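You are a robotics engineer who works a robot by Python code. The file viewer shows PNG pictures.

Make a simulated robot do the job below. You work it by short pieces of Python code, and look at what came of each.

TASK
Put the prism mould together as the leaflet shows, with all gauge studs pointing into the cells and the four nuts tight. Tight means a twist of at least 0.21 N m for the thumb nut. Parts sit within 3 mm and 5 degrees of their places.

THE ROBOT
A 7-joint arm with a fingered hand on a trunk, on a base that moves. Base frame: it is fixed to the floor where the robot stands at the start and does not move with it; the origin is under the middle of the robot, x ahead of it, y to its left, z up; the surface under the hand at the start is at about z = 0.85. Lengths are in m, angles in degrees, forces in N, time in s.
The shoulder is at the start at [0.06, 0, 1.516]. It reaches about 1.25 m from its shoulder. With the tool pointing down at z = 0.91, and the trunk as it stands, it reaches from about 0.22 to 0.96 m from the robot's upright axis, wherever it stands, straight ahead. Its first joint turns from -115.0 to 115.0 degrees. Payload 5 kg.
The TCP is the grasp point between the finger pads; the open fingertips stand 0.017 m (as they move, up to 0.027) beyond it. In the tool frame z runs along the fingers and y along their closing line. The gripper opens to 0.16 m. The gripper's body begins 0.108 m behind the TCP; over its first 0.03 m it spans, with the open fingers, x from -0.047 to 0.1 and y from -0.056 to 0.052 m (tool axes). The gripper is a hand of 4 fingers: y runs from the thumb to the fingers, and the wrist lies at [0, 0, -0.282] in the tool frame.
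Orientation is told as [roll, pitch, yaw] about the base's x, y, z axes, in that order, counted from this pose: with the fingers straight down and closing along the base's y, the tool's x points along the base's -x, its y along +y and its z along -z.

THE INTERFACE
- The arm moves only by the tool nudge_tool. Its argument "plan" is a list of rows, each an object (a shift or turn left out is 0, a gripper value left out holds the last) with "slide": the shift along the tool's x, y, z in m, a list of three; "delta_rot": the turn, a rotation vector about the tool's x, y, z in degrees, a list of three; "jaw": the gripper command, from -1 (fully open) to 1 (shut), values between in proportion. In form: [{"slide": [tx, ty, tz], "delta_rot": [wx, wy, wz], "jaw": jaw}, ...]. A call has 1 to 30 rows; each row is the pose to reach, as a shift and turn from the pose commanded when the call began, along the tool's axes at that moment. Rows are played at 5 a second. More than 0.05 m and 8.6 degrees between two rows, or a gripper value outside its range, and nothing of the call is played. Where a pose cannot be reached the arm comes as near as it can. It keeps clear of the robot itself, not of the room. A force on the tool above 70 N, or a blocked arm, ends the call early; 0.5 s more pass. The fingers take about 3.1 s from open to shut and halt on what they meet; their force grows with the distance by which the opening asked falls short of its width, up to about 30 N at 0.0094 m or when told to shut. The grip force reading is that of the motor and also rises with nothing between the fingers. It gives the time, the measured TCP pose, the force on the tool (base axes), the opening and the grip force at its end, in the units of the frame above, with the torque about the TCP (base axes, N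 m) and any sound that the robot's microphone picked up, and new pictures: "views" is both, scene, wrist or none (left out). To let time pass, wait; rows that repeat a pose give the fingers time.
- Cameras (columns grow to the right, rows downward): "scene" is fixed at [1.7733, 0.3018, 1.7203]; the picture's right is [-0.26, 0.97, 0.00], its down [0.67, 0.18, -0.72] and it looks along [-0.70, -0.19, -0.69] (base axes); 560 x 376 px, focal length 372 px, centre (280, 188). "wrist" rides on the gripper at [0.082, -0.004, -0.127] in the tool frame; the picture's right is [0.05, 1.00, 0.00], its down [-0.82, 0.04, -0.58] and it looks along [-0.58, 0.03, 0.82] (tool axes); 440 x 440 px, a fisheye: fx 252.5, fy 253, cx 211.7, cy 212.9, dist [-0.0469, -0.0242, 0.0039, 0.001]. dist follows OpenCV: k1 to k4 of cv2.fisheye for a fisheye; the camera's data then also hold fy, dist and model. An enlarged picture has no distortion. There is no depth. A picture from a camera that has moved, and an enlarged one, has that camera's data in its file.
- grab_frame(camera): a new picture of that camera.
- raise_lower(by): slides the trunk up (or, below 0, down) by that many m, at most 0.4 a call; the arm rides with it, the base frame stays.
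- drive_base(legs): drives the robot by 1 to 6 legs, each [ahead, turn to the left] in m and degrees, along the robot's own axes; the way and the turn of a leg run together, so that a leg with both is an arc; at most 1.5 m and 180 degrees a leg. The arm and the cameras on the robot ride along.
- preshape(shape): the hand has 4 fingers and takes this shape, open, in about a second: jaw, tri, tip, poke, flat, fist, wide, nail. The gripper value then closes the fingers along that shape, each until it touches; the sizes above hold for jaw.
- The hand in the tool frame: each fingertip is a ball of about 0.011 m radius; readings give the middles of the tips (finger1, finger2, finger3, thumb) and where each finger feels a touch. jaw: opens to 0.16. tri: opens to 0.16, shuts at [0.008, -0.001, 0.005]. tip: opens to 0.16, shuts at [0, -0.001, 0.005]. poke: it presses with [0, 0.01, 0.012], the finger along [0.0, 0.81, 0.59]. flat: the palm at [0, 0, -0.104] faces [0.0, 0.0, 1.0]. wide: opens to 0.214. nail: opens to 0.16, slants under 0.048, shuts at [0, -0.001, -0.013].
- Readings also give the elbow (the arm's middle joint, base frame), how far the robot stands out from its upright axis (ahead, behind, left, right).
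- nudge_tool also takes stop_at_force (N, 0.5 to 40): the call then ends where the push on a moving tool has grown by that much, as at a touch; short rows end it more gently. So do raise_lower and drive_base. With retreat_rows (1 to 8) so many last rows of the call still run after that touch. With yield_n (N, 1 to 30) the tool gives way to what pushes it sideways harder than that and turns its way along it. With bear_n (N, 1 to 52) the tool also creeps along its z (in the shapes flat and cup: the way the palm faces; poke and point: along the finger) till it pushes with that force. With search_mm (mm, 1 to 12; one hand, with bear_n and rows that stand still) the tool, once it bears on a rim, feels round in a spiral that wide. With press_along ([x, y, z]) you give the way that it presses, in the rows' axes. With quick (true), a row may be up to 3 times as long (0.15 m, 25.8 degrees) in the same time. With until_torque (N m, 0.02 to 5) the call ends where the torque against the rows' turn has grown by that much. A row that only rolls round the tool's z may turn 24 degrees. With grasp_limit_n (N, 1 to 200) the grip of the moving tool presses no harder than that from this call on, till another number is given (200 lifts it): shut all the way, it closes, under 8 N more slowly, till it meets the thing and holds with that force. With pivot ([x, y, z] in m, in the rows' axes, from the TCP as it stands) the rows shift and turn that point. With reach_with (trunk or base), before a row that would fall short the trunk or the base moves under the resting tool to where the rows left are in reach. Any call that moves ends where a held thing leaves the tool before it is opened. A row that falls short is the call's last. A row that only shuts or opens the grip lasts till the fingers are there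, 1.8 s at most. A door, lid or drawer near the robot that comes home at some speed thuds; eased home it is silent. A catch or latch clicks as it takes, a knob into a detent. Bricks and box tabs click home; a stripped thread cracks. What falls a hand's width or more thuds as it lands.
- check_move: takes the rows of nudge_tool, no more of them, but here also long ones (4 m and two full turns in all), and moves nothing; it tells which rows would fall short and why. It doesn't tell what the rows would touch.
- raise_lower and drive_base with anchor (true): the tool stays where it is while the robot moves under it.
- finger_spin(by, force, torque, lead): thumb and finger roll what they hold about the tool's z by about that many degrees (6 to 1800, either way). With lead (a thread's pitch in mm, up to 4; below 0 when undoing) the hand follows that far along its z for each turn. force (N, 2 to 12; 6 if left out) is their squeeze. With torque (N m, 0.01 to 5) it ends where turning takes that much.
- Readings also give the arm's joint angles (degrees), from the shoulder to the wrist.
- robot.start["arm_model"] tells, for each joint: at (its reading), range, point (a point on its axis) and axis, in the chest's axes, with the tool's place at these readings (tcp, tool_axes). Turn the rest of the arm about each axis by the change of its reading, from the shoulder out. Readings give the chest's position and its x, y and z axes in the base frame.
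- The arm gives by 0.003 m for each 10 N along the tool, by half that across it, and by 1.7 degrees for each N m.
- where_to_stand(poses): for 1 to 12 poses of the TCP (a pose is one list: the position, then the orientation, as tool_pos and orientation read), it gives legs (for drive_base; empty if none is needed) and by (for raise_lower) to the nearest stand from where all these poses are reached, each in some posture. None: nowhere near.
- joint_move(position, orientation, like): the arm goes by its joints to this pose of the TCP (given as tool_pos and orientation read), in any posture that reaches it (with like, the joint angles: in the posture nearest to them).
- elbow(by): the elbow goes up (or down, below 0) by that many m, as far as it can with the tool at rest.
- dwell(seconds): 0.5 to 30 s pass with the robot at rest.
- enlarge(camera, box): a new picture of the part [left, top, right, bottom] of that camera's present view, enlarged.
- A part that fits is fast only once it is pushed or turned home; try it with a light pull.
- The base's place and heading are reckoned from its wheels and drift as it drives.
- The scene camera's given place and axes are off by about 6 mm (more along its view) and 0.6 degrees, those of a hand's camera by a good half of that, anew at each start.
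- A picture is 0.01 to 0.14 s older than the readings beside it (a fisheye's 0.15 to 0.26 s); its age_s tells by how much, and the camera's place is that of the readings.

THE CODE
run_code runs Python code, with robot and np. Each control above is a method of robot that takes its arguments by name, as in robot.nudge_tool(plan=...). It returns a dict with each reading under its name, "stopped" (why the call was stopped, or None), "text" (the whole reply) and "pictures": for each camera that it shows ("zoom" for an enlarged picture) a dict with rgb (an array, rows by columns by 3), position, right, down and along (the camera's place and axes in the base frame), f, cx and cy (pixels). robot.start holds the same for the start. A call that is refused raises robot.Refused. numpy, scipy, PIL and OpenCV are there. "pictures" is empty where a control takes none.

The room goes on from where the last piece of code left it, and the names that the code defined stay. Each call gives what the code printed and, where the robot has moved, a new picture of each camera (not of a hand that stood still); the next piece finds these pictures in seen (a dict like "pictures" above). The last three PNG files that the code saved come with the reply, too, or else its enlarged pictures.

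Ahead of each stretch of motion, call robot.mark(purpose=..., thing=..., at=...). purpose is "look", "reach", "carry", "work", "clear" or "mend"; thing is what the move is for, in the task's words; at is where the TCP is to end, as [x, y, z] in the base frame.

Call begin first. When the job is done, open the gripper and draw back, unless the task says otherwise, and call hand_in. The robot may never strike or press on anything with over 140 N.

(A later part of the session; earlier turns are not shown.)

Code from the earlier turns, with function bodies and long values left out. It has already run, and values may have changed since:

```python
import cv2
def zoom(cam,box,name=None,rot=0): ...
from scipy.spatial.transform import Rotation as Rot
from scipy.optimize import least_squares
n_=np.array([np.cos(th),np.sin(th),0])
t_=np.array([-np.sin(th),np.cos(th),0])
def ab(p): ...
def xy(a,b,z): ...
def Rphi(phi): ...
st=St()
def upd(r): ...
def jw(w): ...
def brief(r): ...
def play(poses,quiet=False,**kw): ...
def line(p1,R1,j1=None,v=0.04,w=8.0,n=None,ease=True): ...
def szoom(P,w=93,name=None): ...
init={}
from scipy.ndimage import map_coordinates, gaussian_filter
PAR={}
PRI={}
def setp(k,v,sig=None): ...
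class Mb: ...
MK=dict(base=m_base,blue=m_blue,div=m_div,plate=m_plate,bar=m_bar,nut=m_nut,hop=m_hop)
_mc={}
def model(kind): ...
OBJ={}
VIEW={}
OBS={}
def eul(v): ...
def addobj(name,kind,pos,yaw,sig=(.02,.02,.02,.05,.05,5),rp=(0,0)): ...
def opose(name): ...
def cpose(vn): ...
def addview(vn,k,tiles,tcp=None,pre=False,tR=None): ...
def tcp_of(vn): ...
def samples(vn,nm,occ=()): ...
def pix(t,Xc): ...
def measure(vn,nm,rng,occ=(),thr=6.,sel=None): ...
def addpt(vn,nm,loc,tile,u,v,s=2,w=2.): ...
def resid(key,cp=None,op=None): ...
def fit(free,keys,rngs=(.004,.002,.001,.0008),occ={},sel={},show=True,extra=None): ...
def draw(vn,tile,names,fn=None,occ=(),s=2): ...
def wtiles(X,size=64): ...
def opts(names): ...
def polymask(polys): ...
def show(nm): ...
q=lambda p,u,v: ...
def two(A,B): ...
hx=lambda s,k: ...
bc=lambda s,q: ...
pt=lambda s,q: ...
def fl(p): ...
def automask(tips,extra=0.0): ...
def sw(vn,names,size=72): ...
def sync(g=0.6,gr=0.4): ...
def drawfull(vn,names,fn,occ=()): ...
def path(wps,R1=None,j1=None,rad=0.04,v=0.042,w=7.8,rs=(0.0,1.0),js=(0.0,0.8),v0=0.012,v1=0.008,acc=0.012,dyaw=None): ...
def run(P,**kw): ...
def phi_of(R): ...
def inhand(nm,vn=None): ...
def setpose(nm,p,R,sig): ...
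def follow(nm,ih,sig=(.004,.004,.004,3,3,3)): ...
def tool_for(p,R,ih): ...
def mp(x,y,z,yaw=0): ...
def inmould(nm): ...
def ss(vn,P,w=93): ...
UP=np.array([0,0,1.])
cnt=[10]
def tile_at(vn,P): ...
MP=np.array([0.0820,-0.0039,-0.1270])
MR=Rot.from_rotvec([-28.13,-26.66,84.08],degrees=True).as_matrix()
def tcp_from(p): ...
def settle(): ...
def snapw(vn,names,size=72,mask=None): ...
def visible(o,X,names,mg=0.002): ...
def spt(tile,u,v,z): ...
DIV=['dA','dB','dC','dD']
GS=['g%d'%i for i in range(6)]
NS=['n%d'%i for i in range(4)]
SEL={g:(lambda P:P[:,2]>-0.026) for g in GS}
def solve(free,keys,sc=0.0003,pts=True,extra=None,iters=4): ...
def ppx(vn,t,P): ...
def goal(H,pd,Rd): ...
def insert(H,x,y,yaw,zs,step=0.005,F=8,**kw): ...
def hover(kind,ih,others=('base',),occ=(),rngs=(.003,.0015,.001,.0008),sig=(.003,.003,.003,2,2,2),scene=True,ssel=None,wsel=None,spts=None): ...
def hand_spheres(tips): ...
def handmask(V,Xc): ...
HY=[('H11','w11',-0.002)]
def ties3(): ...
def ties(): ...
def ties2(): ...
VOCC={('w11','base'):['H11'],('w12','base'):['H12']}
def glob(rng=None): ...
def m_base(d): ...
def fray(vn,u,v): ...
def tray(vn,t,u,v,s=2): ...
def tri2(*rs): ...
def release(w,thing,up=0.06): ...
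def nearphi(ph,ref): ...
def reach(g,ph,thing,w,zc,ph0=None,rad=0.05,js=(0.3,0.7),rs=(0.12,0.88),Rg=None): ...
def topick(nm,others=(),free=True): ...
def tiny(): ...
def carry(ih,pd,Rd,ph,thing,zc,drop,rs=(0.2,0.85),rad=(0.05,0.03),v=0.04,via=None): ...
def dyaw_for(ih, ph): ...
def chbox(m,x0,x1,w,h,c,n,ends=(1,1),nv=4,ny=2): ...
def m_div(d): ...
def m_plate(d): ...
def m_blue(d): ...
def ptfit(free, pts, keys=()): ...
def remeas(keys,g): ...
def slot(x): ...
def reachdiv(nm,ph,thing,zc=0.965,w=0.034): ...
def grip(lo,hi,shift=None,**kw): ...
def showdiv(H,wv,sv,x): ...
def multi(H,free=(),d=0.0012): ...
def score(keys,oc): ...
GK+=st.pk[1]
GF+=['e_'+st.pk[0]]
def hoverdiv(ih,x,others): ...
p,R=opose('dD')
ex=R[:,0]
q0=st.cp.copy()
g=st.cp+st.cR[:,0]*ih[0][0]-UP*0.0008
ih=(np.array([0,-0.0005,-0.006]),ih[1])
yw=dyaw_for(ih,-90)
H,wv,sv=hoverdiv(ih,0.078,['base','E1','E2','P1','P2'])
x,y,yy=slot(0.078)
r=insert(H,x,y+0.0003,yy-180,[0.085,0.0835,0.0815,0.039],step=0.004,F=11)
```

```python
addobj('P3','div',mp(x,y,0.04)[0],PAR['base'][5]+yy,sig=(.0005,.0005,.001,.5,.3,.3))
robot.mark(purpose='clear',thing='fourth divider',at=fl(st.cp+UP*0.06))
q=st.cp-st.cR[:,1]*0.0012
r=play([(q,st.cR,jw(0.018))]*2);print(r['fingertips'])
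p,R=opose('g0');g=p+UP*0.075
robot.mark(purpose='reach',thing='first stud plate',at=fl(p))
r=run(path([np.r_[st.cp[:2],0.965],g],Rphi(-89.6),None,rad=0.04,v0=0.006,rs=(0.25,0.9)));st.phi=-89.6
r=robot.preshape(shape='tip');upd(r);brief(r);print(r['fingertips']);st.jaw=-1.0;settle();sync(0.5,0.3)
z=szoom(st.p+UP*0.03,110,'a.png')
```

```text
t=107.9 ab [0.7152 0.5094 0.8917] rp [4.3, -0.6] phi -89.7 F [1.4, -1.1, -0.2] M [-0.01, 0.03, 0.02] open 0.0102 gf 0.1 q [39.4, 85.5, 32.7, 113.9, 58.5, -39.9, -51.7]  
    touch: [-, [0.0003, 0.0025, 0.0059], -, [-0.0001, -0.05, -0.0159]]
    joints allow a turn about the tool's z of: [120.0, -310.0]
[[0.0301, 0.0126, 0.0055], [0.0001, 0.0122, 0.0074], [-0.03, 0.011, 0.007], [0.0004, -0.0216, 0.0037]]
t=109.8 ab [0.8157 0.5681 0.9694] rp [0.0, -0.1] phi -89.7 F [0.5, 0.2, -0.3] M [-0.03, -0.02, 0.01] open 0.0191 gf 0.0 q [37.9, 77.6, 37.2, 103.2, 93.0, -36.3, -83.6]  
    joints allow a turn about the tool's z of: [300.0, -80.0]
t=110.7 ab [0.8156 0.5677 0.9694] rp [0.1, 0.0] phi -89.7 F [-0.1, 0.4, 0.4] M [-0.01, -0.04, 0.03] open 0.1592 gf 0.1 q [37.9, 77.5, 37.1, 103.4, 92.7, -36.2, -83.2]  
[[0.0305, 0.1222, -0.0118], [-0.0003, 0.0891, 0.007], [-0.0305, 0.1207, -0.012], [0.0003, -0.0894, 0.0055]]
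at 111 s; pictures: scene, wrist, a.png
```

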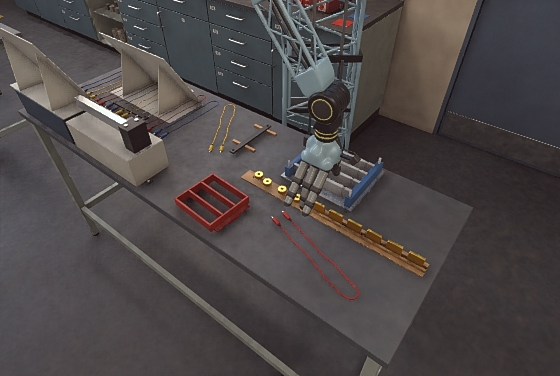

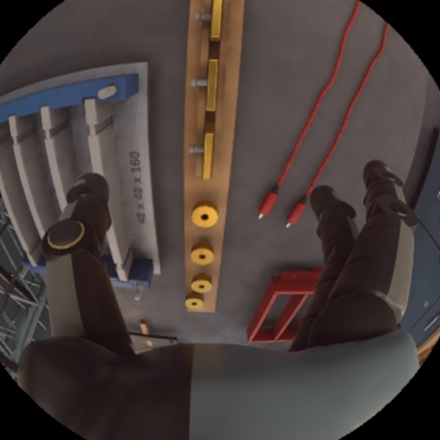

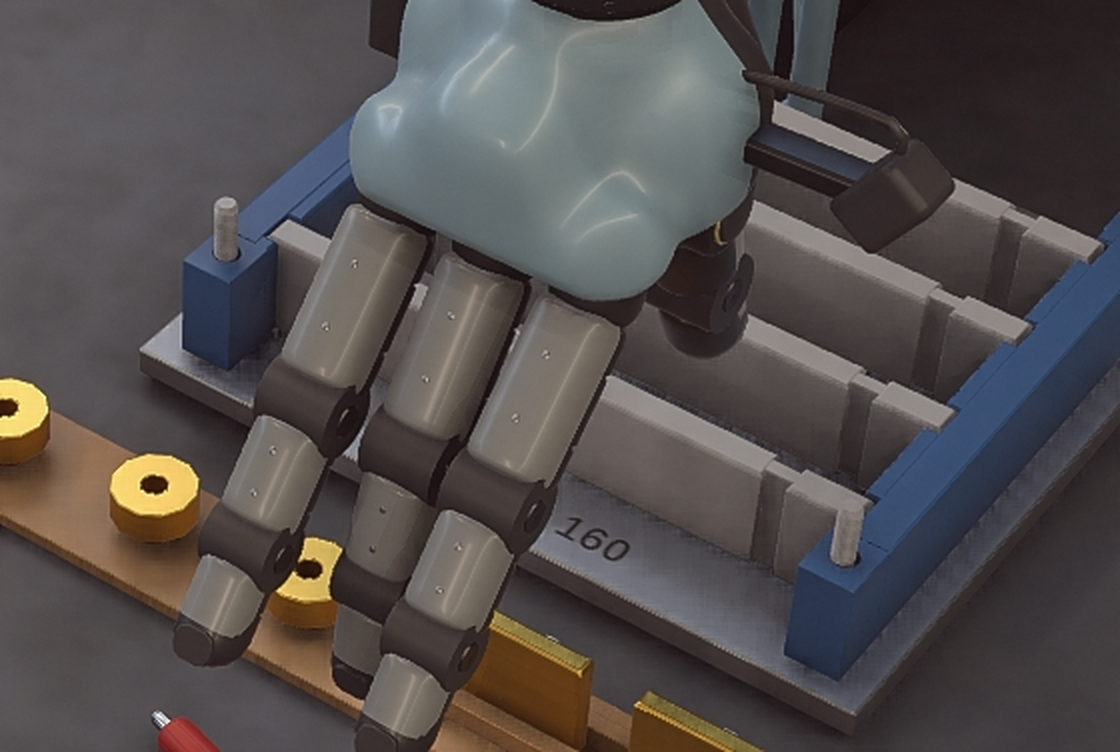

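```python
def hand_spheres(tips):
    out=[]
    for i,t in enumerate(tips):
        t=np.array(t);s=-1 if i==3 else 1;y=abs(t[1])
        if i==3: d=np.array([t[0],-(0.5*y+0.021+max(0,y-.04)*.45),-0.014-max(0,y-.03)*.1]);m=np.array([t[0],-(0.052+0.27*y),-0.047]);rs=(.0122,.0165,.018,.02)
        elif y>0.1: d=np.array([t[0],.11,-.03]);m=np.array([t[0],.08,-.062]);rs=(.0125,.015,.016,.017)
        else: d=np.array([t[0],0.024+0.77*y,-0.0054-0.12*(y-.017)]);m=np.array([t[0],0.048+0.27*y,-0.047]);rs=(.012,.0145,.016,.017)
        ch=list(zip([t,d,m,np.array([t[0],s*.036,-.105])],rs))
        for (a,ra),(b,rb) in zip(ch,ch[1:]): out+=[(a+(b-a)*u,ra+(rb-ra)*u) for u in np.linspace(0,1,9)]
    return out+[(np.array([0,0,-.14]),.068),(np.array([.075,0,-.135]),.03),(np.array([0,0,-.21]),.05),(np.array([0,0,-.28]),.06)]
def automask(tips,extra=0.0):
    m=np.zeros((440,440),np.uint8);m[342:]=1;cc=PAR['cam_w']
    for c,r in hand_spheres(tips)[:-4]:
        X=MR.T@(c-MP)-cc[:3]*0.5;rr=np.hypot(X[0],X[1]);th=np.arctan2(rr,X[2]);td=th*(1-0.0469*th**2-0.0242*th**4)
        cv2.circle(m,(int(252.5*td*X[0]/rr+211.7),int(253*td*X[1]/rr+212.9)),int(253*(r+extra)/np.linalg.norm(X)),1,-1)
    return m>0
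cnt[0]+=1;wv='w%d'%cnt[0];names=['g0','g1','g2','n0','n1','n2','n3','base','E1','E2','P1','P2','P3'];sw(wv,names)
MO=['E1','E2','P0','P1','P2','P3']
for n in MO+['base']: VOCC[(wv,n)]=[x for x in MO if x!=n]
ks=[(wv,n) for n in names]
for n in ('E1','E2'): setpose(n,*opose(n),(.0007,.0007,.0002,.3,.05,.3))
for g_ in (.003,.0015,.001,.0006):
    remeas(ks,g_);solve(['e_'+wv]+(['E2','P1','P2','P3'] if g_<.002 else []),ks,max(g_/3,.00025))
print(PAR['e_'+wv],[round(1000*np.median(np.abs(resid(k))),2) for k in ks if len(OBS[k][0])])
for n in MO: print(n,inmould(n))
drawfull(wv,names,'a.png',occ=MO)
t1=zoom('wrist',[180,50,245,115]);draw(wv,t1,['g1'],'b.png');t2=zoom('wrist',[175,125,240,235]);draw(wv,t2,['g0','n3'],'c.png');
```

```text
[ 0.0005 -0.0004 -0.0009  0.0549  0.0287 -0.1871] [np.float64(0.35), np.float64(0.15), np.float64(0.19), np.float64(0.12), np.float64(0.13), np.float64(0.17), np.float64(0.13), np.float64(0.13), np.float64(0.23), np.float64(0.07), np.float64(0.07), np.float64(0.11), np.float64(0.1)]
E1 (array([ 0.0002, -0.1182,  0.0402]), array([ 0.0703, -0.0051,  0.1767]))
E2 (array([-0.0001,  0.1188,  0.0405]), array([ -0.2518,  -0.0477, 179.8992]))
P0 (array([-0.0782, -0.0005,  0.0401]), array([-0.0057,  0.0045, 90.0689]))
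P1 (array([-0.0263,  0.0004,  0.0408]), array([ 0.0086,  0.1393, 90.0847]))
P2 (array([0.0259, 0.001 , 0.0401]), array([-0.2306,  0.0031, 90.2399]))
P3 (array([0.0784, 0.0003, 0.0406]), array([ 0.03  ,  0.0884, 89.9223]))
at 111 s; pictures: a.png, b.png, c.png
```

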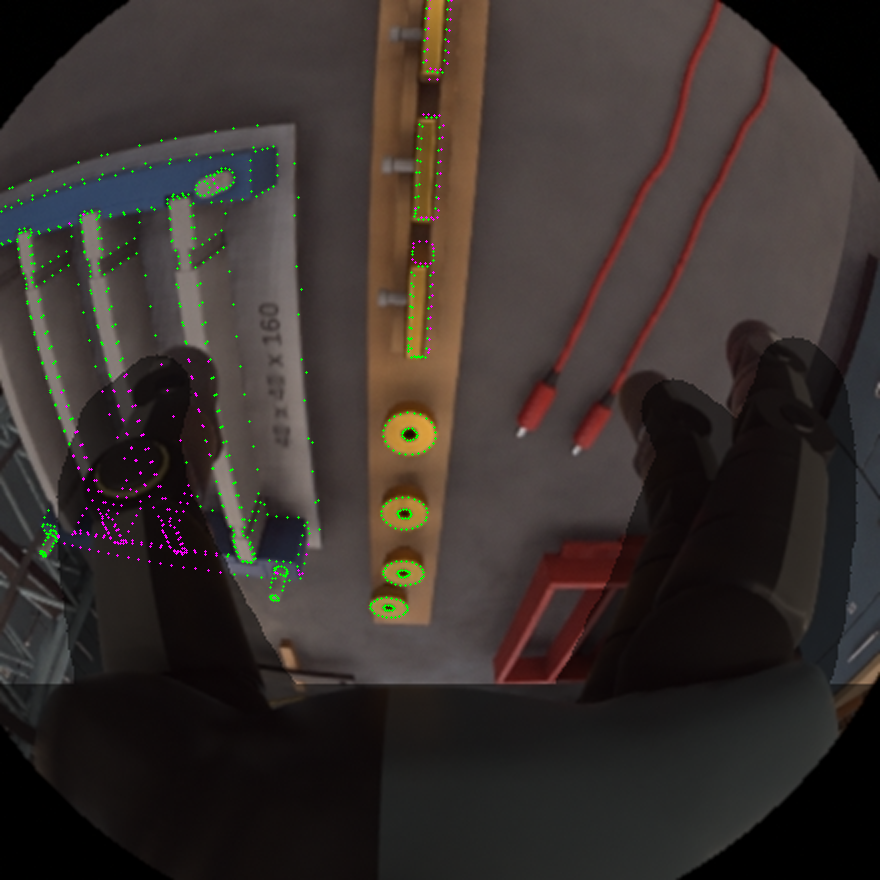

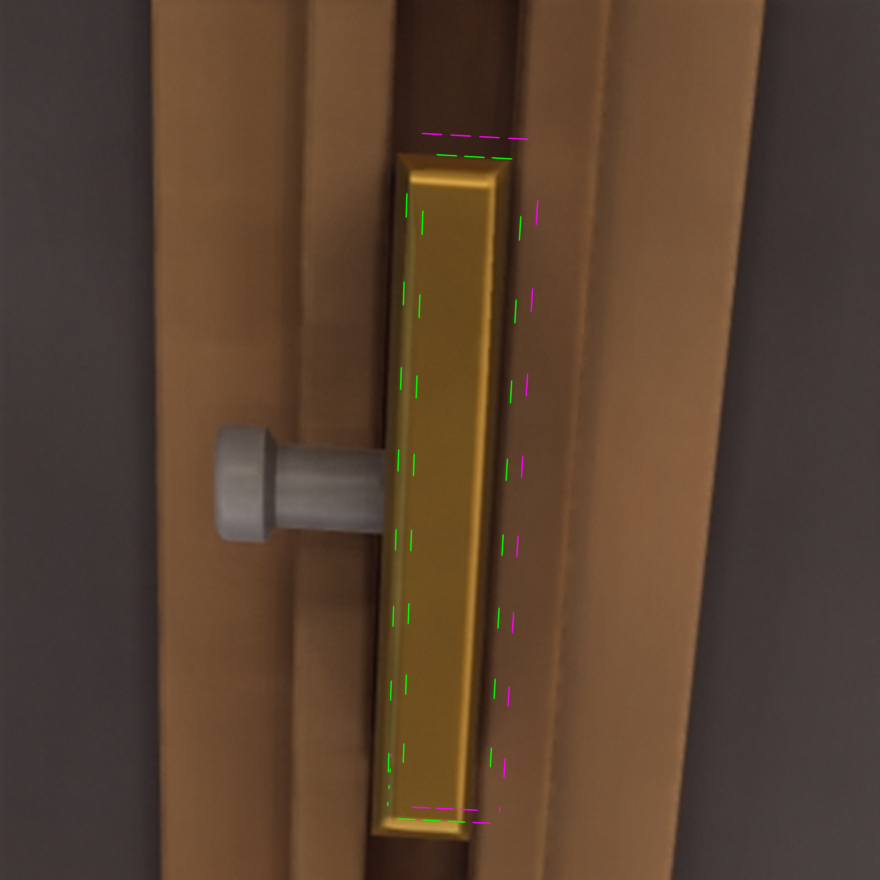

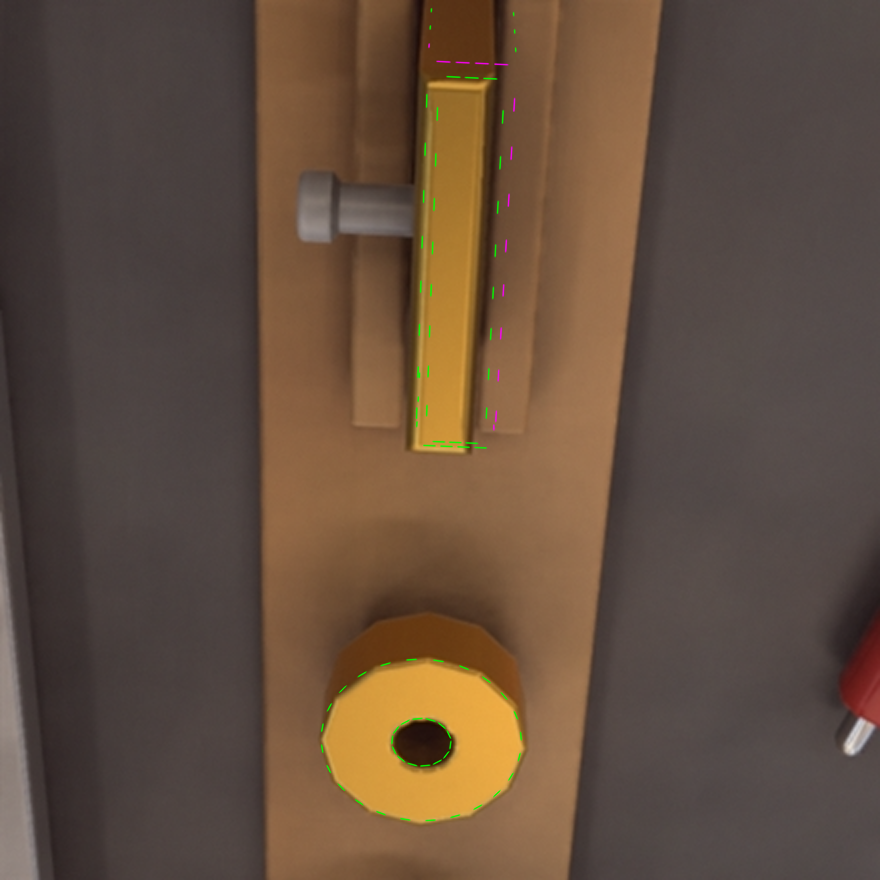

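```python
def m_plate(d):
    L,w,h,c,sl,sz=d;m=Mb();chbox(m,-L,L,w,h,c,8,nv=5)
    for sg in (-1,1):
        m.seg([0,w+.001,sz],[0,w+sl-.005,sz],4,sg*.003);m.seg([0,w+sl-.0036,sz],[0,w+sl-.0005,sz],2,sg*.004)
    return m.done()
MK['plate']=m_plate;_mc.clear()
setp('d_plate',[.0226,.0039,.040,.0012,.014,-.02],[.0005,.0002,.0001,.00003,.0002,.001])
L,w,h,c_=PAR['d_plate'][:4]
for n in GS: PAR[n][:3]+=-n_*0.0017-t_*0.0008-UP*0.0018
ptfit(['g1'],[(wv,'g1',(L,w,-c_),t1,398,153),(wv,'g1',(L,-w,-c_),t1,512,159),(wv,'g1',(-L,w,-c_),t1,371,834),(wv,'g1',(-L,-w,-c_),t1,470,839)])
VIEW[wv]['tiles']+=[t1,t2]
GK+=ks;GF+=['e_'+wv,'E2','P1','P2','P3'];GK=[k for k in GK if k not in [('sE1','E1'),('w13','E1'),('w27','dD')]]
for n in GS: SEL[n]=lambda P:P[:,2]>-0.026
kg=[k for k in GK if k[1] in GS]
for g_ in (.001,.0007,.0005):
    remeas(kg,g_);c=solve(GS+['d_plate'],kg,.00025,extra=ties2,iters=5)
c=solve(GF,GK,0.00025,extra=ties3,iters=5)
print(PAR['d_plate'],PAR['cam_w'],PAR['e_'+wv]);show('base')
for n in GS+NS: show(n)
draw(wv,t1,['g1'],'b.png');draw('s0',init['g2'],GS,'a.png');
```

```text
pt res mm [0.14 0.13 0.15 0.14]
[ 0.0226  0.0037  0.04    0.0011  0.014  -0.0194] [ 0.0024 -0.0021 -0.0003 -0.0021 -0.3073 -0.0112] [ 0.0003 -0.     -0.0007  0.0321  0.0091 -0.0959]
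base ab [0.633  0.5108 0.8595] rp [0.02 0.01] phi 0.01
g0 ab [0.8128 0.5659 0.8918] rp [-0. -0.] phi 90.01
g1 ab [0.8127 0.63   0.8918] rp [-0.  0.] phi 90.26
g2 ab [0.8128 0.6939 0.8918] rp [-0.  0.] phi 90.23
g3 ab [0.8129 0.7581 0.8918] rp [-0.  0.] phi 90.01
g4 ab [0.8129 0.822  0.8918] rp [0. 0.] phi 90.32
g5 ab [0.8129 0.886  0.8918] rp [-0.  0.] phi 90.36
n0 ab [0.8024 0.3154 0.8707] rp [-0.   -0.01] phi 22.50
n1 ab [0.813  0.3615 0.8707] rp [-0.   -0.01] phi 22.50
n2 ab [0.812  0.4234 0.8708] rp [-0.   -0.01] phi 22.50
n3 ab [0.8131 0.4857 0.8707] rp [ 0. -0.] phi 22.50
at 111 s; pictures: b.png, a.png
```

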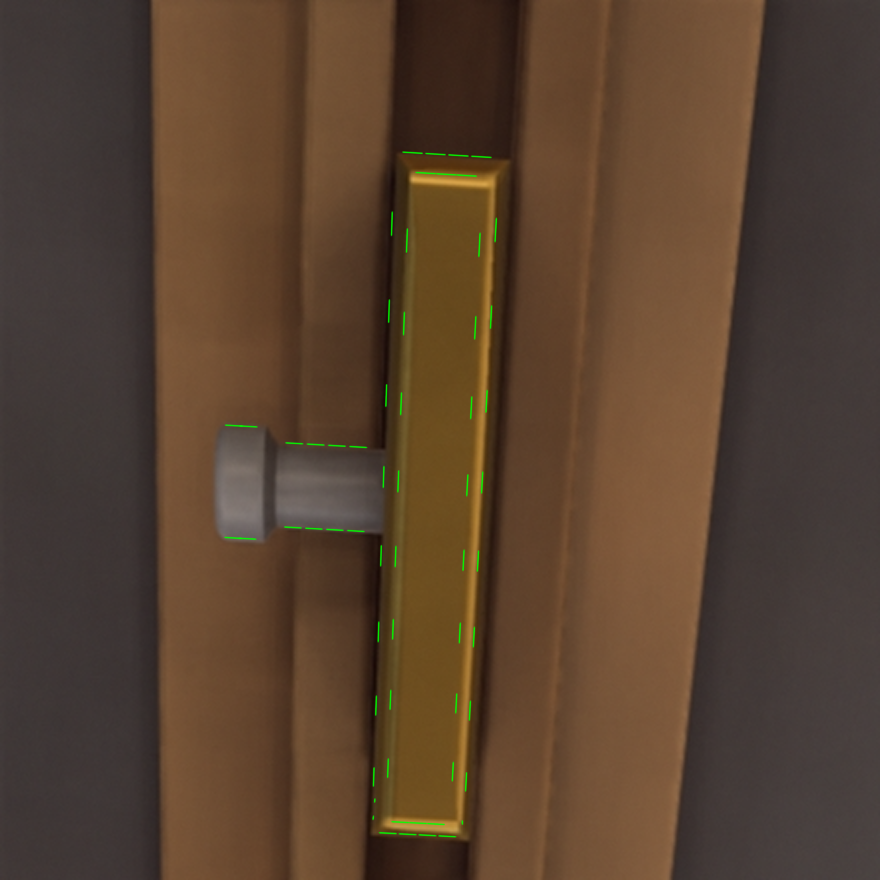

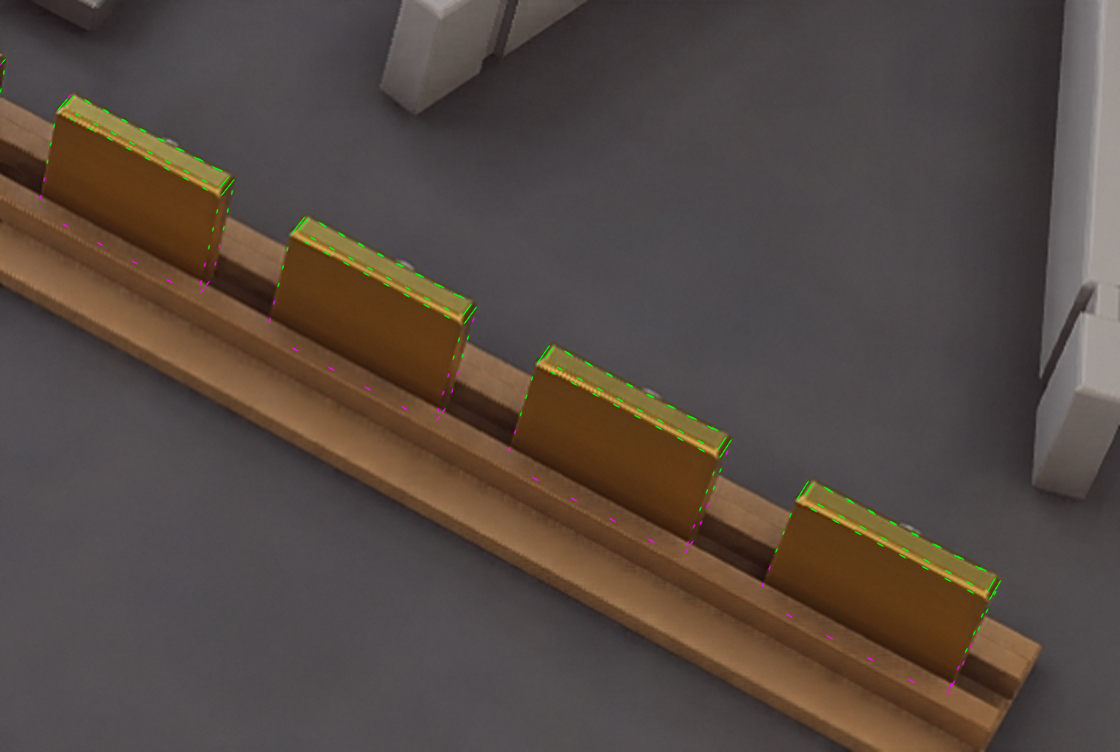

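```python
setp('d_plate',[.0226,.004,.040,.0012,.014,-.02],[.0001,.00002,.0001,.00003,.0002,.0002])
GK=[k for k in GK if k[1] not in GS];GF=[k for k in GF if k not in GS+['d_plate']]
def ties2():
    z=PAR['base'][2]-PAR['d_base'][2]
    return np.r_[ties(),[(PAR[d][2]-0.04-z)/.0001 for d in DIV],[(PAR[g][2]-PAR['n0'][2])/.0001 for g in NS[1:]],(PAR['d_div'][2]-.04)/.0001,(PAR['d_base'][3]-.1)/.0001]
for i,n in enumerate(GS): addobj(n,'plate',xy(0.8134+0.0001*i,0.5659+0.064*i,0.8920),90.1-22.5,sig=(.001,.001,.001,.5,.3,.5))
TILT=eul([-3.5,0,0])
def gpose(n):
    p,R=opose(n);return p+UP*0.0005+Rphi(-90)[:,1]*0.0008,Rphi(-89.9)@TILT
g,Rg=gpose('g0')
robot.mark(purpose='reach',thing='first stud plate',at=fl(g))
P=line(g,Rg,None,n=14);P=[(p,R,jw(0.026)) for p,R,j in P]
r=play(P);print(r['fingertips']);settle();sync(0.5,0.3);print(st.p-g)
cnt[0]+=1;wv='w%d'%cnt[0];sw(wv,['g0','g1','n3','n2'])
tw=zoom('wrist',[160,135,270,255]);VIEW[wv]['tiles'].append(tw)
fit(['e_'+wv],[(wv,n) for n in ('g0','g1','n3','n2')],(.002,.001,.0006),sel=SEL);print(PAR['e_'+wv],inhand('g0',wv)[0])
draw(wv,tw,['g0'],'a.png');ts=szoom(st.p,50,'b.png')
```

```text
t=114.0 ab [0.8151 0.5646 0.8922] rp [3.3, 0.1] phi -90.2 F [-1.5, 0.5, 0.7] M [0.02, 0.0, 0.0] open 0.0271 gf 0.1 q [34.7, 84.1, 32.7, 99.0, 81.0, -33.3, -73.0]  
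    touch: [-, -, -, [0.0004, -0.018, 0.0102]]
    joints allow a turn about the tool's z of: [230.0, -100.0]
[[0.0298, 0.1227, -0.0143], [-0.0002, 0.0189, 0.0051], [-0.0297, 0.1201, -0.0113], [0.0, -0.0269, 0.0034]]
[-0.0004  0.0002  0.0007]
w31/g0:51,0.14 w31/g1:61,0.31 w31/n3:38,0.06 w31/n2:38,0.11
[-0.0005 -0.     -0.0006  0.0633 -0.0346 -0.1048] [0.0002 0.0001 0.0006]
at 114 s; pictures: scene, wrist, a.png, b.png
```

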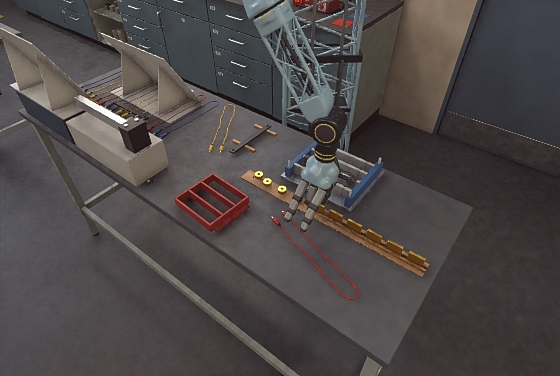

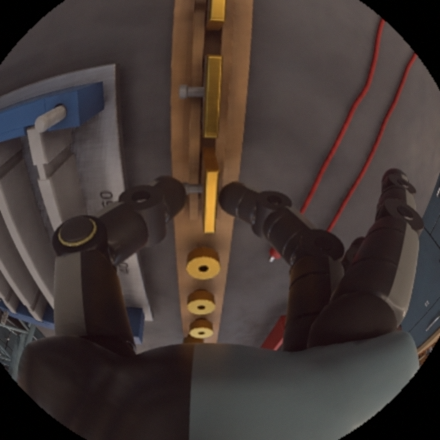

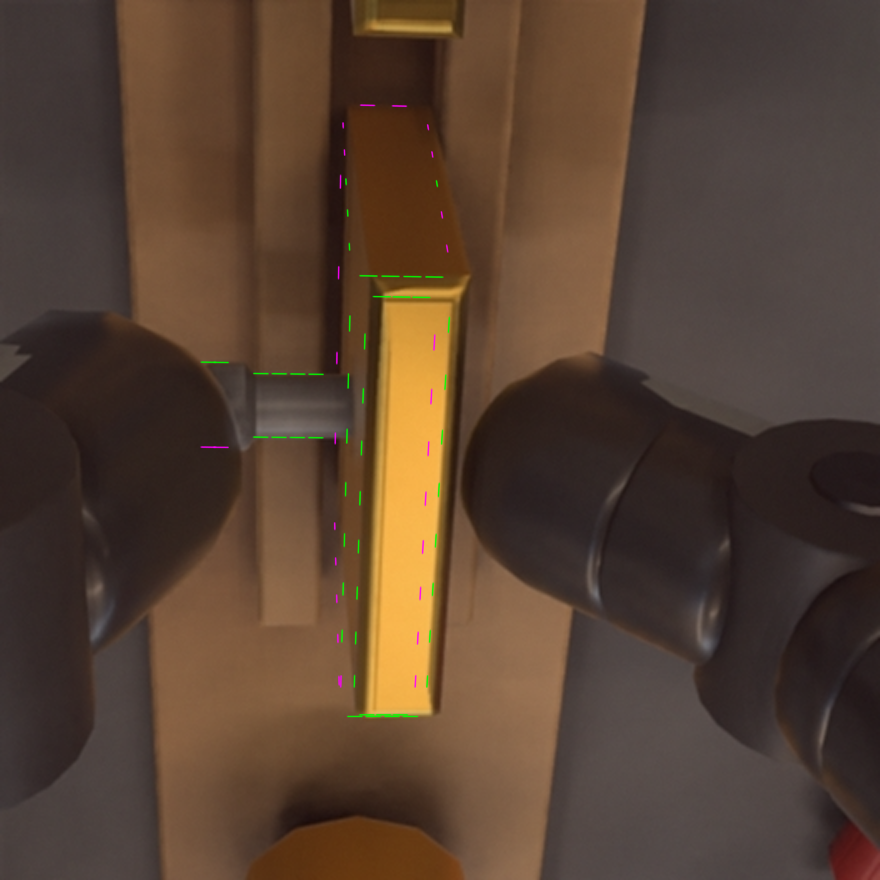

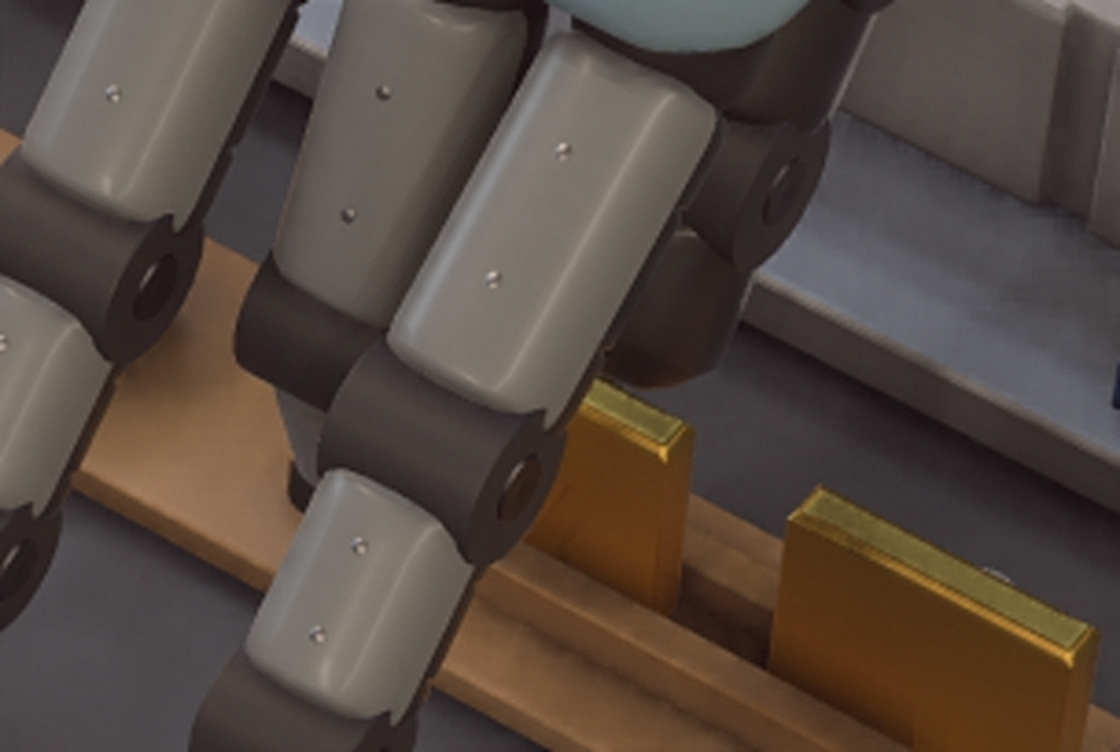

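```python
tp_,tR_=tcp_of(wv);tips=np.array(st.r['fingertips'])
def edge_refine(t,u,v,cu,cv_):
    g=gaussian_filter(t['rgb'].astype('f4'),(0.7,0.7,0));d=np.array([u-cu,v-cv_],float);d/=np.linalg.norm(d);s=np.linspace(-7,7,57)
    uv=(np.array([u,v])+d*s[:,None]+.5)/2-.5;pr=np.stack([map_coordinates(g[...,c],[uv[:,1],uv[:,0]],order=1) for c in range(3)],1)
    k=np.argmax(np.linalg.norm(np.gradient(pr,axis=0),axis=1));return np.array([u,v])+d*s[k]
for nm,i,pts,cc in [('finger',1,[(463,480),(466,450),(478,420),(498,393),(520,376),(467,512),(478,537),(497,560),(520,577)],(570,475)),('thumb',3,[(241,470),(238,430),(225,393),(205,365),(180,343),(150,326),(236,503),(224,535),(205,563)],(100,460))]:
    rs=[tray(wv,tw,*edge_refine(tw,u,v,*cc)) for u,v in pts];rs=[(tR_.T@(o-tp_),tR_.T@d) for o,d in rs]
    def f(x): return [np.linalg.norm(np.cross(np.array([tips[i][0],x[0],x[1]])-o,d))-x[2] for o,d in rs]
    s=least_squares(f,[tips[i][1],tips[i][2],0.011]);print(nm,s.x,tips[i],np.abs(s.fun).max())
L,w,h,c_=PAR['d_plate'][:4]
OBJ['T']='plate';setpose('T',*opose('g0'),(.003,.003,.003,4,2,2));addview('sT','s',[ts])
ptfit(['T'],[(wv,'T',(L,w,-c_),tw,370,276),(wv,'T',(L,-w,-c_),tw,470,275),(wv,'T',(-L+c_,w-c_,0),tw,364,714),(wv,'T',(-L+c_,-w+c_,0),tw,432,714),(wv,'T',(L,w,-h+c_),tw,348,107),(wv,'T',(L,-w,-h+c_),tw,430,107),('sT','T',(L,w,-c_),ts,695,428),('sT','T',(L,-w,-c_),ts,664,458)])
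show('T');print(inhand('T',wv)[0])
p,R=opose('T')
for u,v in [(240,364),(240,450),(300,374),(300,437)]:
    o,d=tray(wv,tw,u,v);o=R.T@(o-p);d=R.T@d;print(o+d*(0-o[0])/d[0])
tiny()
```

```text
finger [0.0168 0.0096 0.0104] [-0.0002  0.0189  0.0051] 0.00011935844309378038
thumb [-0.0264  0.0087  0.0126] [ 0.     -0.0269  0.0034] 0.00015622160681127463
pt res mm [0.17 0.25 0.44 0.4  0.21 0.1  0.15 0.51]
T ab [0.8148 0.566  0.8924] rp [ 1.23 -0.09] phi 90.05
[0.0003 0.0015 0.0003]
[ 0.      0.0145 -0.0285]
[ 0.      0.0144 -0.0123]
[ 0.      0.0087 -0.0265]
[ 0.      0.0089 -0.0145]
at 114 s; pictures: a.png
```

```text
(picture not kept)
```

```python
DZ=0.005
PAR['cam_w'][:3]+=MR.T@np.array([0,0,-DZ]);PAR['cam_s'][:3]+=VIEW['s0']['R'].T@(UP*DZ)
for n in OBJ: PAR[n][2]+=DZ;PRI[n][0][2]+=DZ
CZ=(MR@PAR['cam_w'][:3])[2]
def ties3(): return np.r_[ties2(),[(inhand(h,v)[0][1]-y)/0.0006 for h,v,y in HY],((MR@PAR['cam_w'][:3])[2]-CZ)/0.00005]
b0=PAR['base'].copy();c=solve(GF,GK,0.00025,extra=ties3,iters=6)
print(MR@PAR['cam_w'][:3],PAR['cam_w'],PAR['cam_s'],PAR['base']-b0);show('base');show('n3')
for n in GS+['P0']: PAR[n][:3]+=(PAR['base']-b0)[:3];PRI[n][0][:3]=PAR[n][:3]
q=st.cp+UP*0.0048+n_*0.0012
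r=play([(q,st.cR,None)]*2,quiet=True)
grip(0.001,0.012,grasp_limit_n=12);print(st.r['text']);settle();sync(0.4,0.3);tiny()
```

```text
[ 0.002   0.0024 -0.004 ] [ 0.0025  0.0008 -0.0044 -0.0026 -0.3063 -0.0127] [ 0.0069 -0.0055  0.0013 -0.1369 -0.1941  0.0029] [-0.      0.      0.      0.     -0.0001  0.002 ]
base ab [0.633  0.5108 0.8646] rp [0.02 0.01] phi 0.01
n3 ab [0.813  0.4857 0.8757] rp [ 0. -0.] phi 22.50
grip 0.0104 11.6 [[0.0302, 0.0976, 0.0043], [0.0002, 0.0069, 0.0038], [-0.0306, 0.0982, 0.0029], [-0.0013, -0.0201, 0.0041]] [-1.7, 1.9, 0.0]
clock: 117.2
tool_pos: [0.9698, 0.2101, 0.8963]
orientation: [3.2, 0.1, -112.7]
wrist_force: [-1.7, 1.9, 0.0]
mean force: [-2.04, 0.6, 0.19]
moment: [0.01, 0.05, 0.03]
opening: 0.0104
gripper_force: 11.6
shape: tip
fingertips: [[0.0302, 0.0976, 0.0043], [0.0002, 0.0069, 0.0038], [-0.0306, 0.0982, 0.0029], [-0.0013, -0.0201, 0.0041]]
touch: [-, [0.0001, -0.0009, 0.0035], -, [0.0, -0.0176, 0.0146]]
joint angles: [34.8, 83.7, 32.8, 99.2, 81.6, -33.3, -73.5]
elbow: [0.8666, -0.02, 1.5661]
joints allow a turn about the tool's z of: [240.0, -100.0]
trunk travel left (down, up): [-0.905, 0.085]
robot x, y, heading: [0.327, 0.0978, 16.7]
stands out: [0.759, 0.31, 0.35, 0.362]
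chest position: [0.3263, 0.0972, 1.5486]
chest axes: [[0.9581, 0.2864, 0.0], [-0.2864, 0.9581, 0.0], [0.0, 0.0, 1.0]]
at 117 s; pictures: scene, wrist, a.png
```

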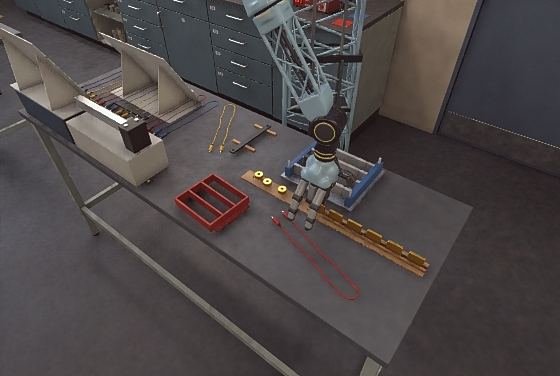

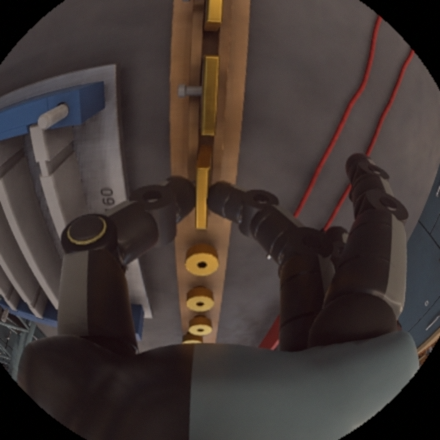

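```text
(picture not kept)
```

```python
cnt[0]+=1;wv='w%d'%cnt[0];sw(wv,['g0','g1','n3','n2'])
tw=zoom('wrist',[150,130,260,250],'a.png');ts=szoom(st.p,50,'b.png');print(ab(st.p),ab(st.cp))
```

```text
[0.8148 0.5643 0.8968] [0.815  0.5653 0.8973]
at 117 s; pictures: a.png, b.png
```

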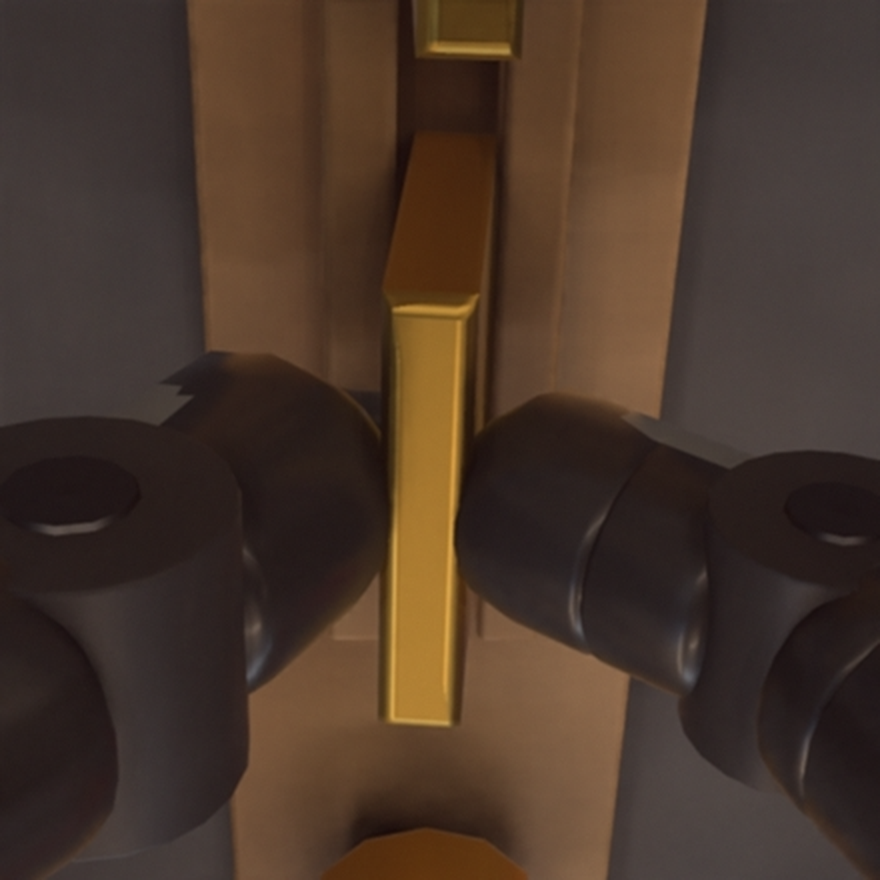

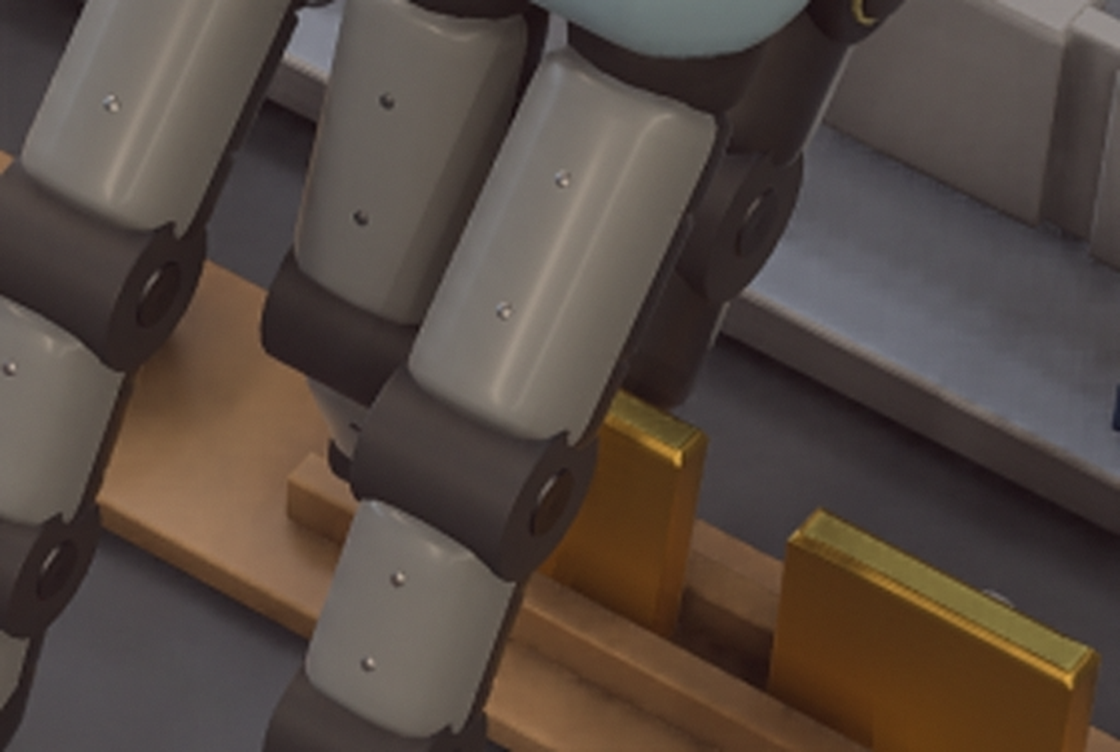

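```python
L,w,h,c_=PAR['d_plate'][:4]
fit(['e_'+wv],[(wv,n) for n in ('g1','n3','n2')],(.002,.001,.0006),sel=SEL,show=False)
setpose('T',*opose('g0'),(.003,.003,.003,4,2,2));addview('sT','s',[ts])
ptfit(['T'],[(wv,'T',(L,w,-c_),tw,384,292),(wv,'T',(L,-w,-c_),tw,480,293),(wv,'T',(-L+c_,w-c_,0),tw,388,724),(wv,'T',(-L+c_,-w+c_,0),tw,453,726),(wv,'T',(L,w,-h+c_),tw,416,133),(wv,'T',(L,-w,-h+c_),tw,496,135),('sT','T',(L,w,-c_),ts,708,438),('sT','T',(L,-w,-c_),ts,679,467)])
show('T');ih=inhand('T',wv);print(ih[0],Rot.from_matrix(ih[1]@np.diag([1,-1,-1.])).as_rotvec(degrees=True))
GY=0.08405
def carryplate(ih,x,side,thing,zc=0.968):
    ph=0 if side>0 else -180
    tp,tR=tool_for(*mp(x,side*GY,0.085,180 if side>0 else 0),ih);robot.mark(purpose='carry',thing=thing,at=fl(tp-UP*0.03))
    far=np.linalg.norm((tp-st.cp)[:2])
    P=path([np.r_[st.cp[:2],zc],np.r_[tp[:2],zc],tp],tR,rs=(min(.3,0.05/(far+.1)),0.92),dyaw=ph-st.phi,rad=[0.04,0.02],v=0.04,v0=0.005,acc=0.009)
    r=run(P);st.phi=ph;print(r['fingertips']);settle();sync(0.5,0.3);return r
st.cp=st.cp;r=carryplate(ih,0.052,1,'first stud plate')
def lookplate(ih,others):
    settle();cnt[0]+=1;k=cnt[0];H='H%d'%k;OBJ[H]='plate';follow(H,ih,(.003,.003,.003,3,3,3));wv,sv='w%d'%k,'s%d'%k
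    sw(wv,[H,*others]);tw=zoom('wrist',[150,95,260,245],'a.png');VIEW[wv]['tiles'].append(tw)
    ts=szoom(opose(H)[0]-UP*0.03,56,'b.png');addview(sv,'s',[ts])
    oc={o:[x for x in (H,*others) if x!=o] for o in others};ks=[(wv,o) for o in others]
    fit(['e_'+wv],ks,(.003,.0015,.001,.0006),occ=oc);print(PAR['e_'+wv]);st.last=(H,wv,sv,ks,oc)
    return H,wv,sv,tw,ts
H,wv,sv,tw,ts=lookplate(ih,['base']+MO)
```

```text
pt res mm [0.29 0.09 0.33 0.28 0.14 0.08 0.11 0.18]
T ab [0.8109 0.5658 0.8973] rp [-4.96  0.64] phi 90.14
[ 0.0005 -0.0037 -0.001 ] [-1.8782 -0.6238 -0.4576]
t=121.1 ab [0.6858 0.5996 0.9459] rp [-1.9, 0.3] phi -0.6 F [-0.3, -0.5, -1.8] M [0.0, -0.01, 0.0] open 0.0084 gf 12.7 q [25.6, 76.8, 31.7, 112.1, 81.7, -32.8, -147.2]  
    touch: [-, [-0.0004, -0.0003, 0.0052], -, [-0.0002, -0.0106, 0.006]]
    joints allow a turn about the tool's z of: [300.0, -290.0]
[[0.03, 0.0931, 0.0048], [0.0, 0.0083, 0.0043], [-0.0299, 0.094, 0.0052], [-0.0003, -0.0179, 0.003]]
w33/base:47,0.17 w33/E1:116,0.13 w33/E2:71,0.07 w33/P0:154,0.20 w33/P1:128,0.11 w33/P2:152,0.19 w33/P3:84,0.13
[ 0.0018 -0.0001  0.002   0.0183  0.0045 -0.0803]
at 121 s; pictures: scene, wrist, a.png, b.png
```

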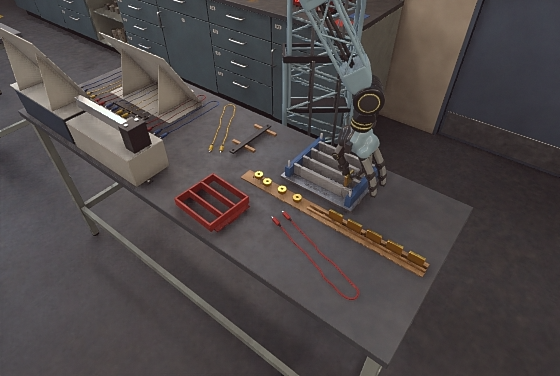

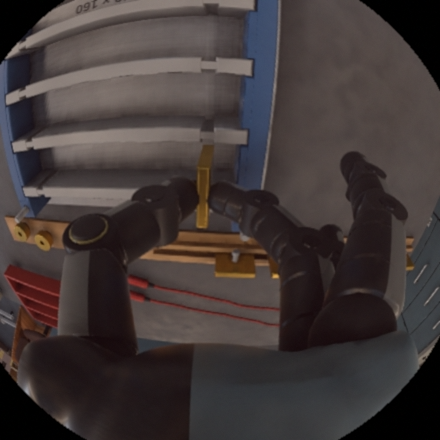

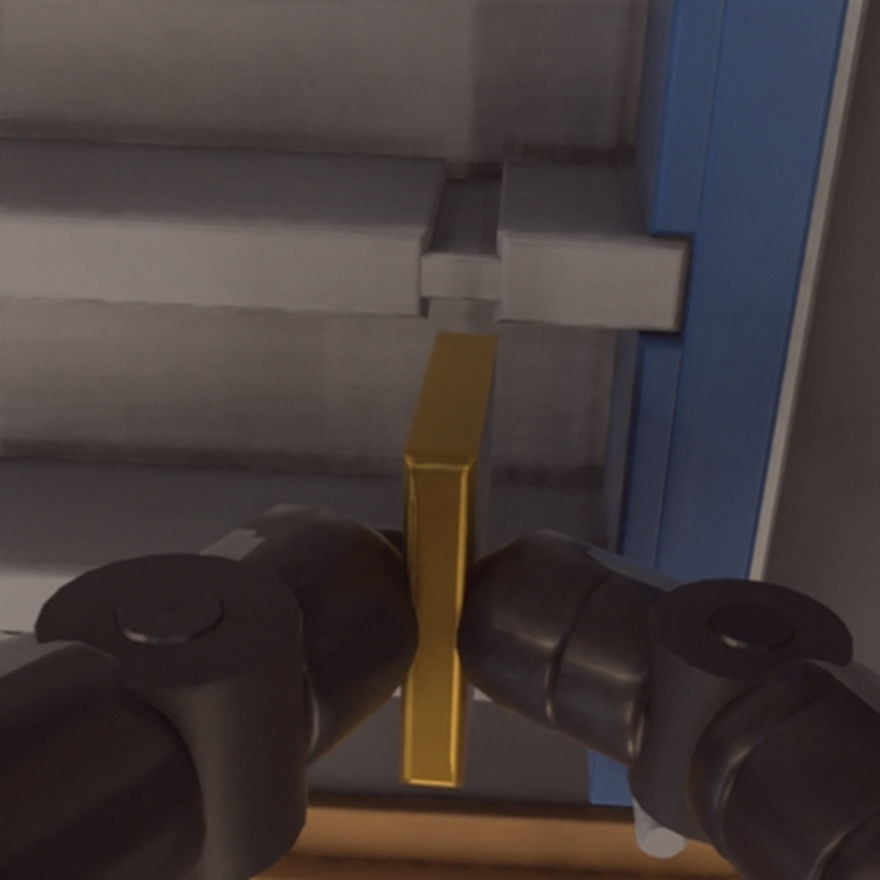

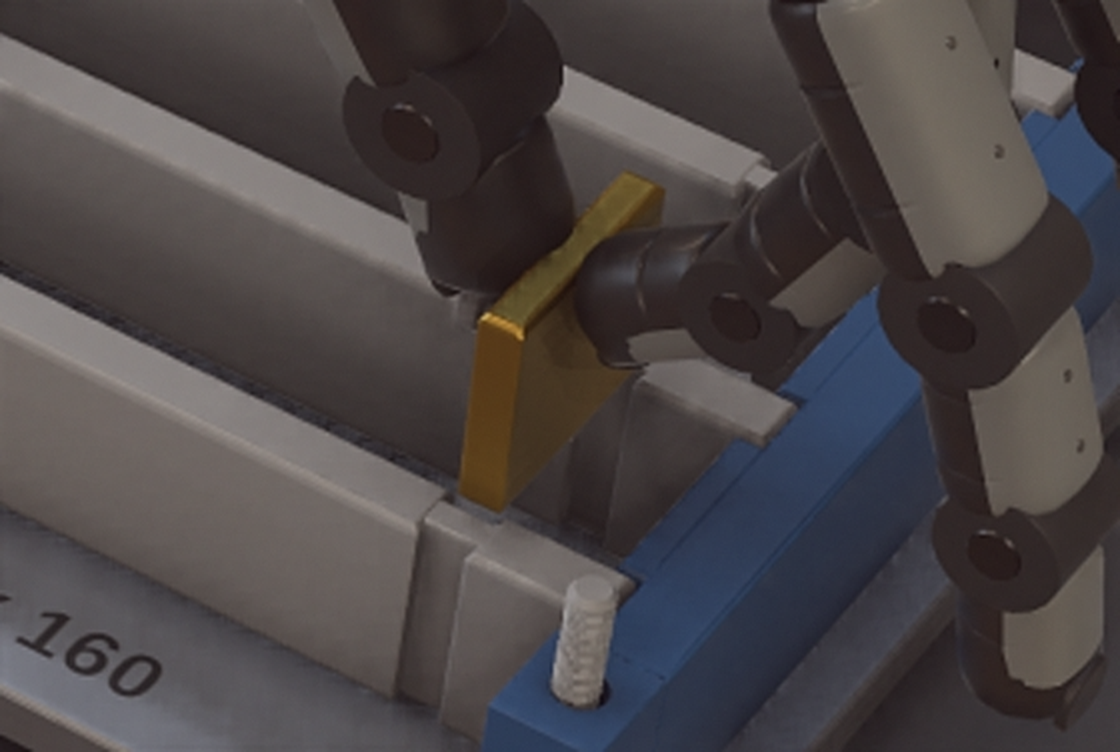

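```python
def platefit(H,wv,sv,tw,ts,W,S):
    L,w,h,c=PAR['d_plate'][:4]
    loc=dict(nl=(L,w,-c),nr=(L,-w,-c),fl=(-L+c,w-c,0),fr=(-L+c,-w+c,0),bl=(L,w,-h+c),br=(L,-w,-h+c),Fl=(-L,w,-c),Fr=(-L,-w,-c),Bl=(-L,w,-h+c),Br=(-L,-w,-h+c))
    ptfit([H],[(wv,H,loc[k],tw,*v) for k,v in W.items()]+[(sv,H,loc[k],ts,*v) for k,v in S.items()])
    a,b=inmould(H);p,R=opose(H);pb,Rb=opose('base');print('top',a,b.round(2),'bottom',Rb.T@(p+R@[0,0,-h]-pb),'hand',inhand(H,wv)[0])
def groove(i,side):
    pb,Rb=opose('base');out=[]
    for n,s in (('P%d'%i,-1),('P%d'%(i+1),1)):
        p,R=opose(n);out.append(Rb.T@(p+R@[side*GY,s*0.003,0]-pb))
    A,B=out;print('groove',A,B);return (A[0]+B[0])/2,(A[1]+B[1])/2,np.degrees(np.arctan2(B[1]-A[1],B[0]-A[0]))
def refP(wv,names,extra=()):
    _,_,sv,ks,oc=st.last
    for n in names: setpose(n,*opose(n),(.0005,.0005,.0003,.4,.05,.2))
    fit(['e_'+wv,*names],ks,(.0007,.0005),occ=oc,show=False)
refP(wv,['P1','P2','P3','E2'])
platefit(H,wv,sv,tw,ts,dict(nl=(404,453),nr=(477,457),fl=(408,785),fr=(456,787),bl=(437,333),br=(497,337)),dict(Fl=(479,320),Fr=(521,339),Bl=(460,495),Br=(501,513),nr=(665,192)))
x,y,yy=groove(2,1)
draw(wv,tw,[H,'P2','P3','E2'],'a.png',occ=[H,'P2','P3']);draw(sv,ts,[H,'P2','P3','E2'],'b.png',occ=[H,'P2','P3','E2']);
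```

```text
pt res mm [0.18 0.11 0.08 0.37 0.08 0.15 0.08 0.4  0.39 0.41 0.43]
top [0.0538 0.0851 0.0827] [ -1.71   0.06 179.86] bottom [0.0538 0.0863 0.0428] hand [ 0.0002 -0.0034 -0.    ]
groove [0.0279 0.0849 0.0405] [0.075  0.0844 0.0405]
at 121 s; pictures: a.png, b.png
```

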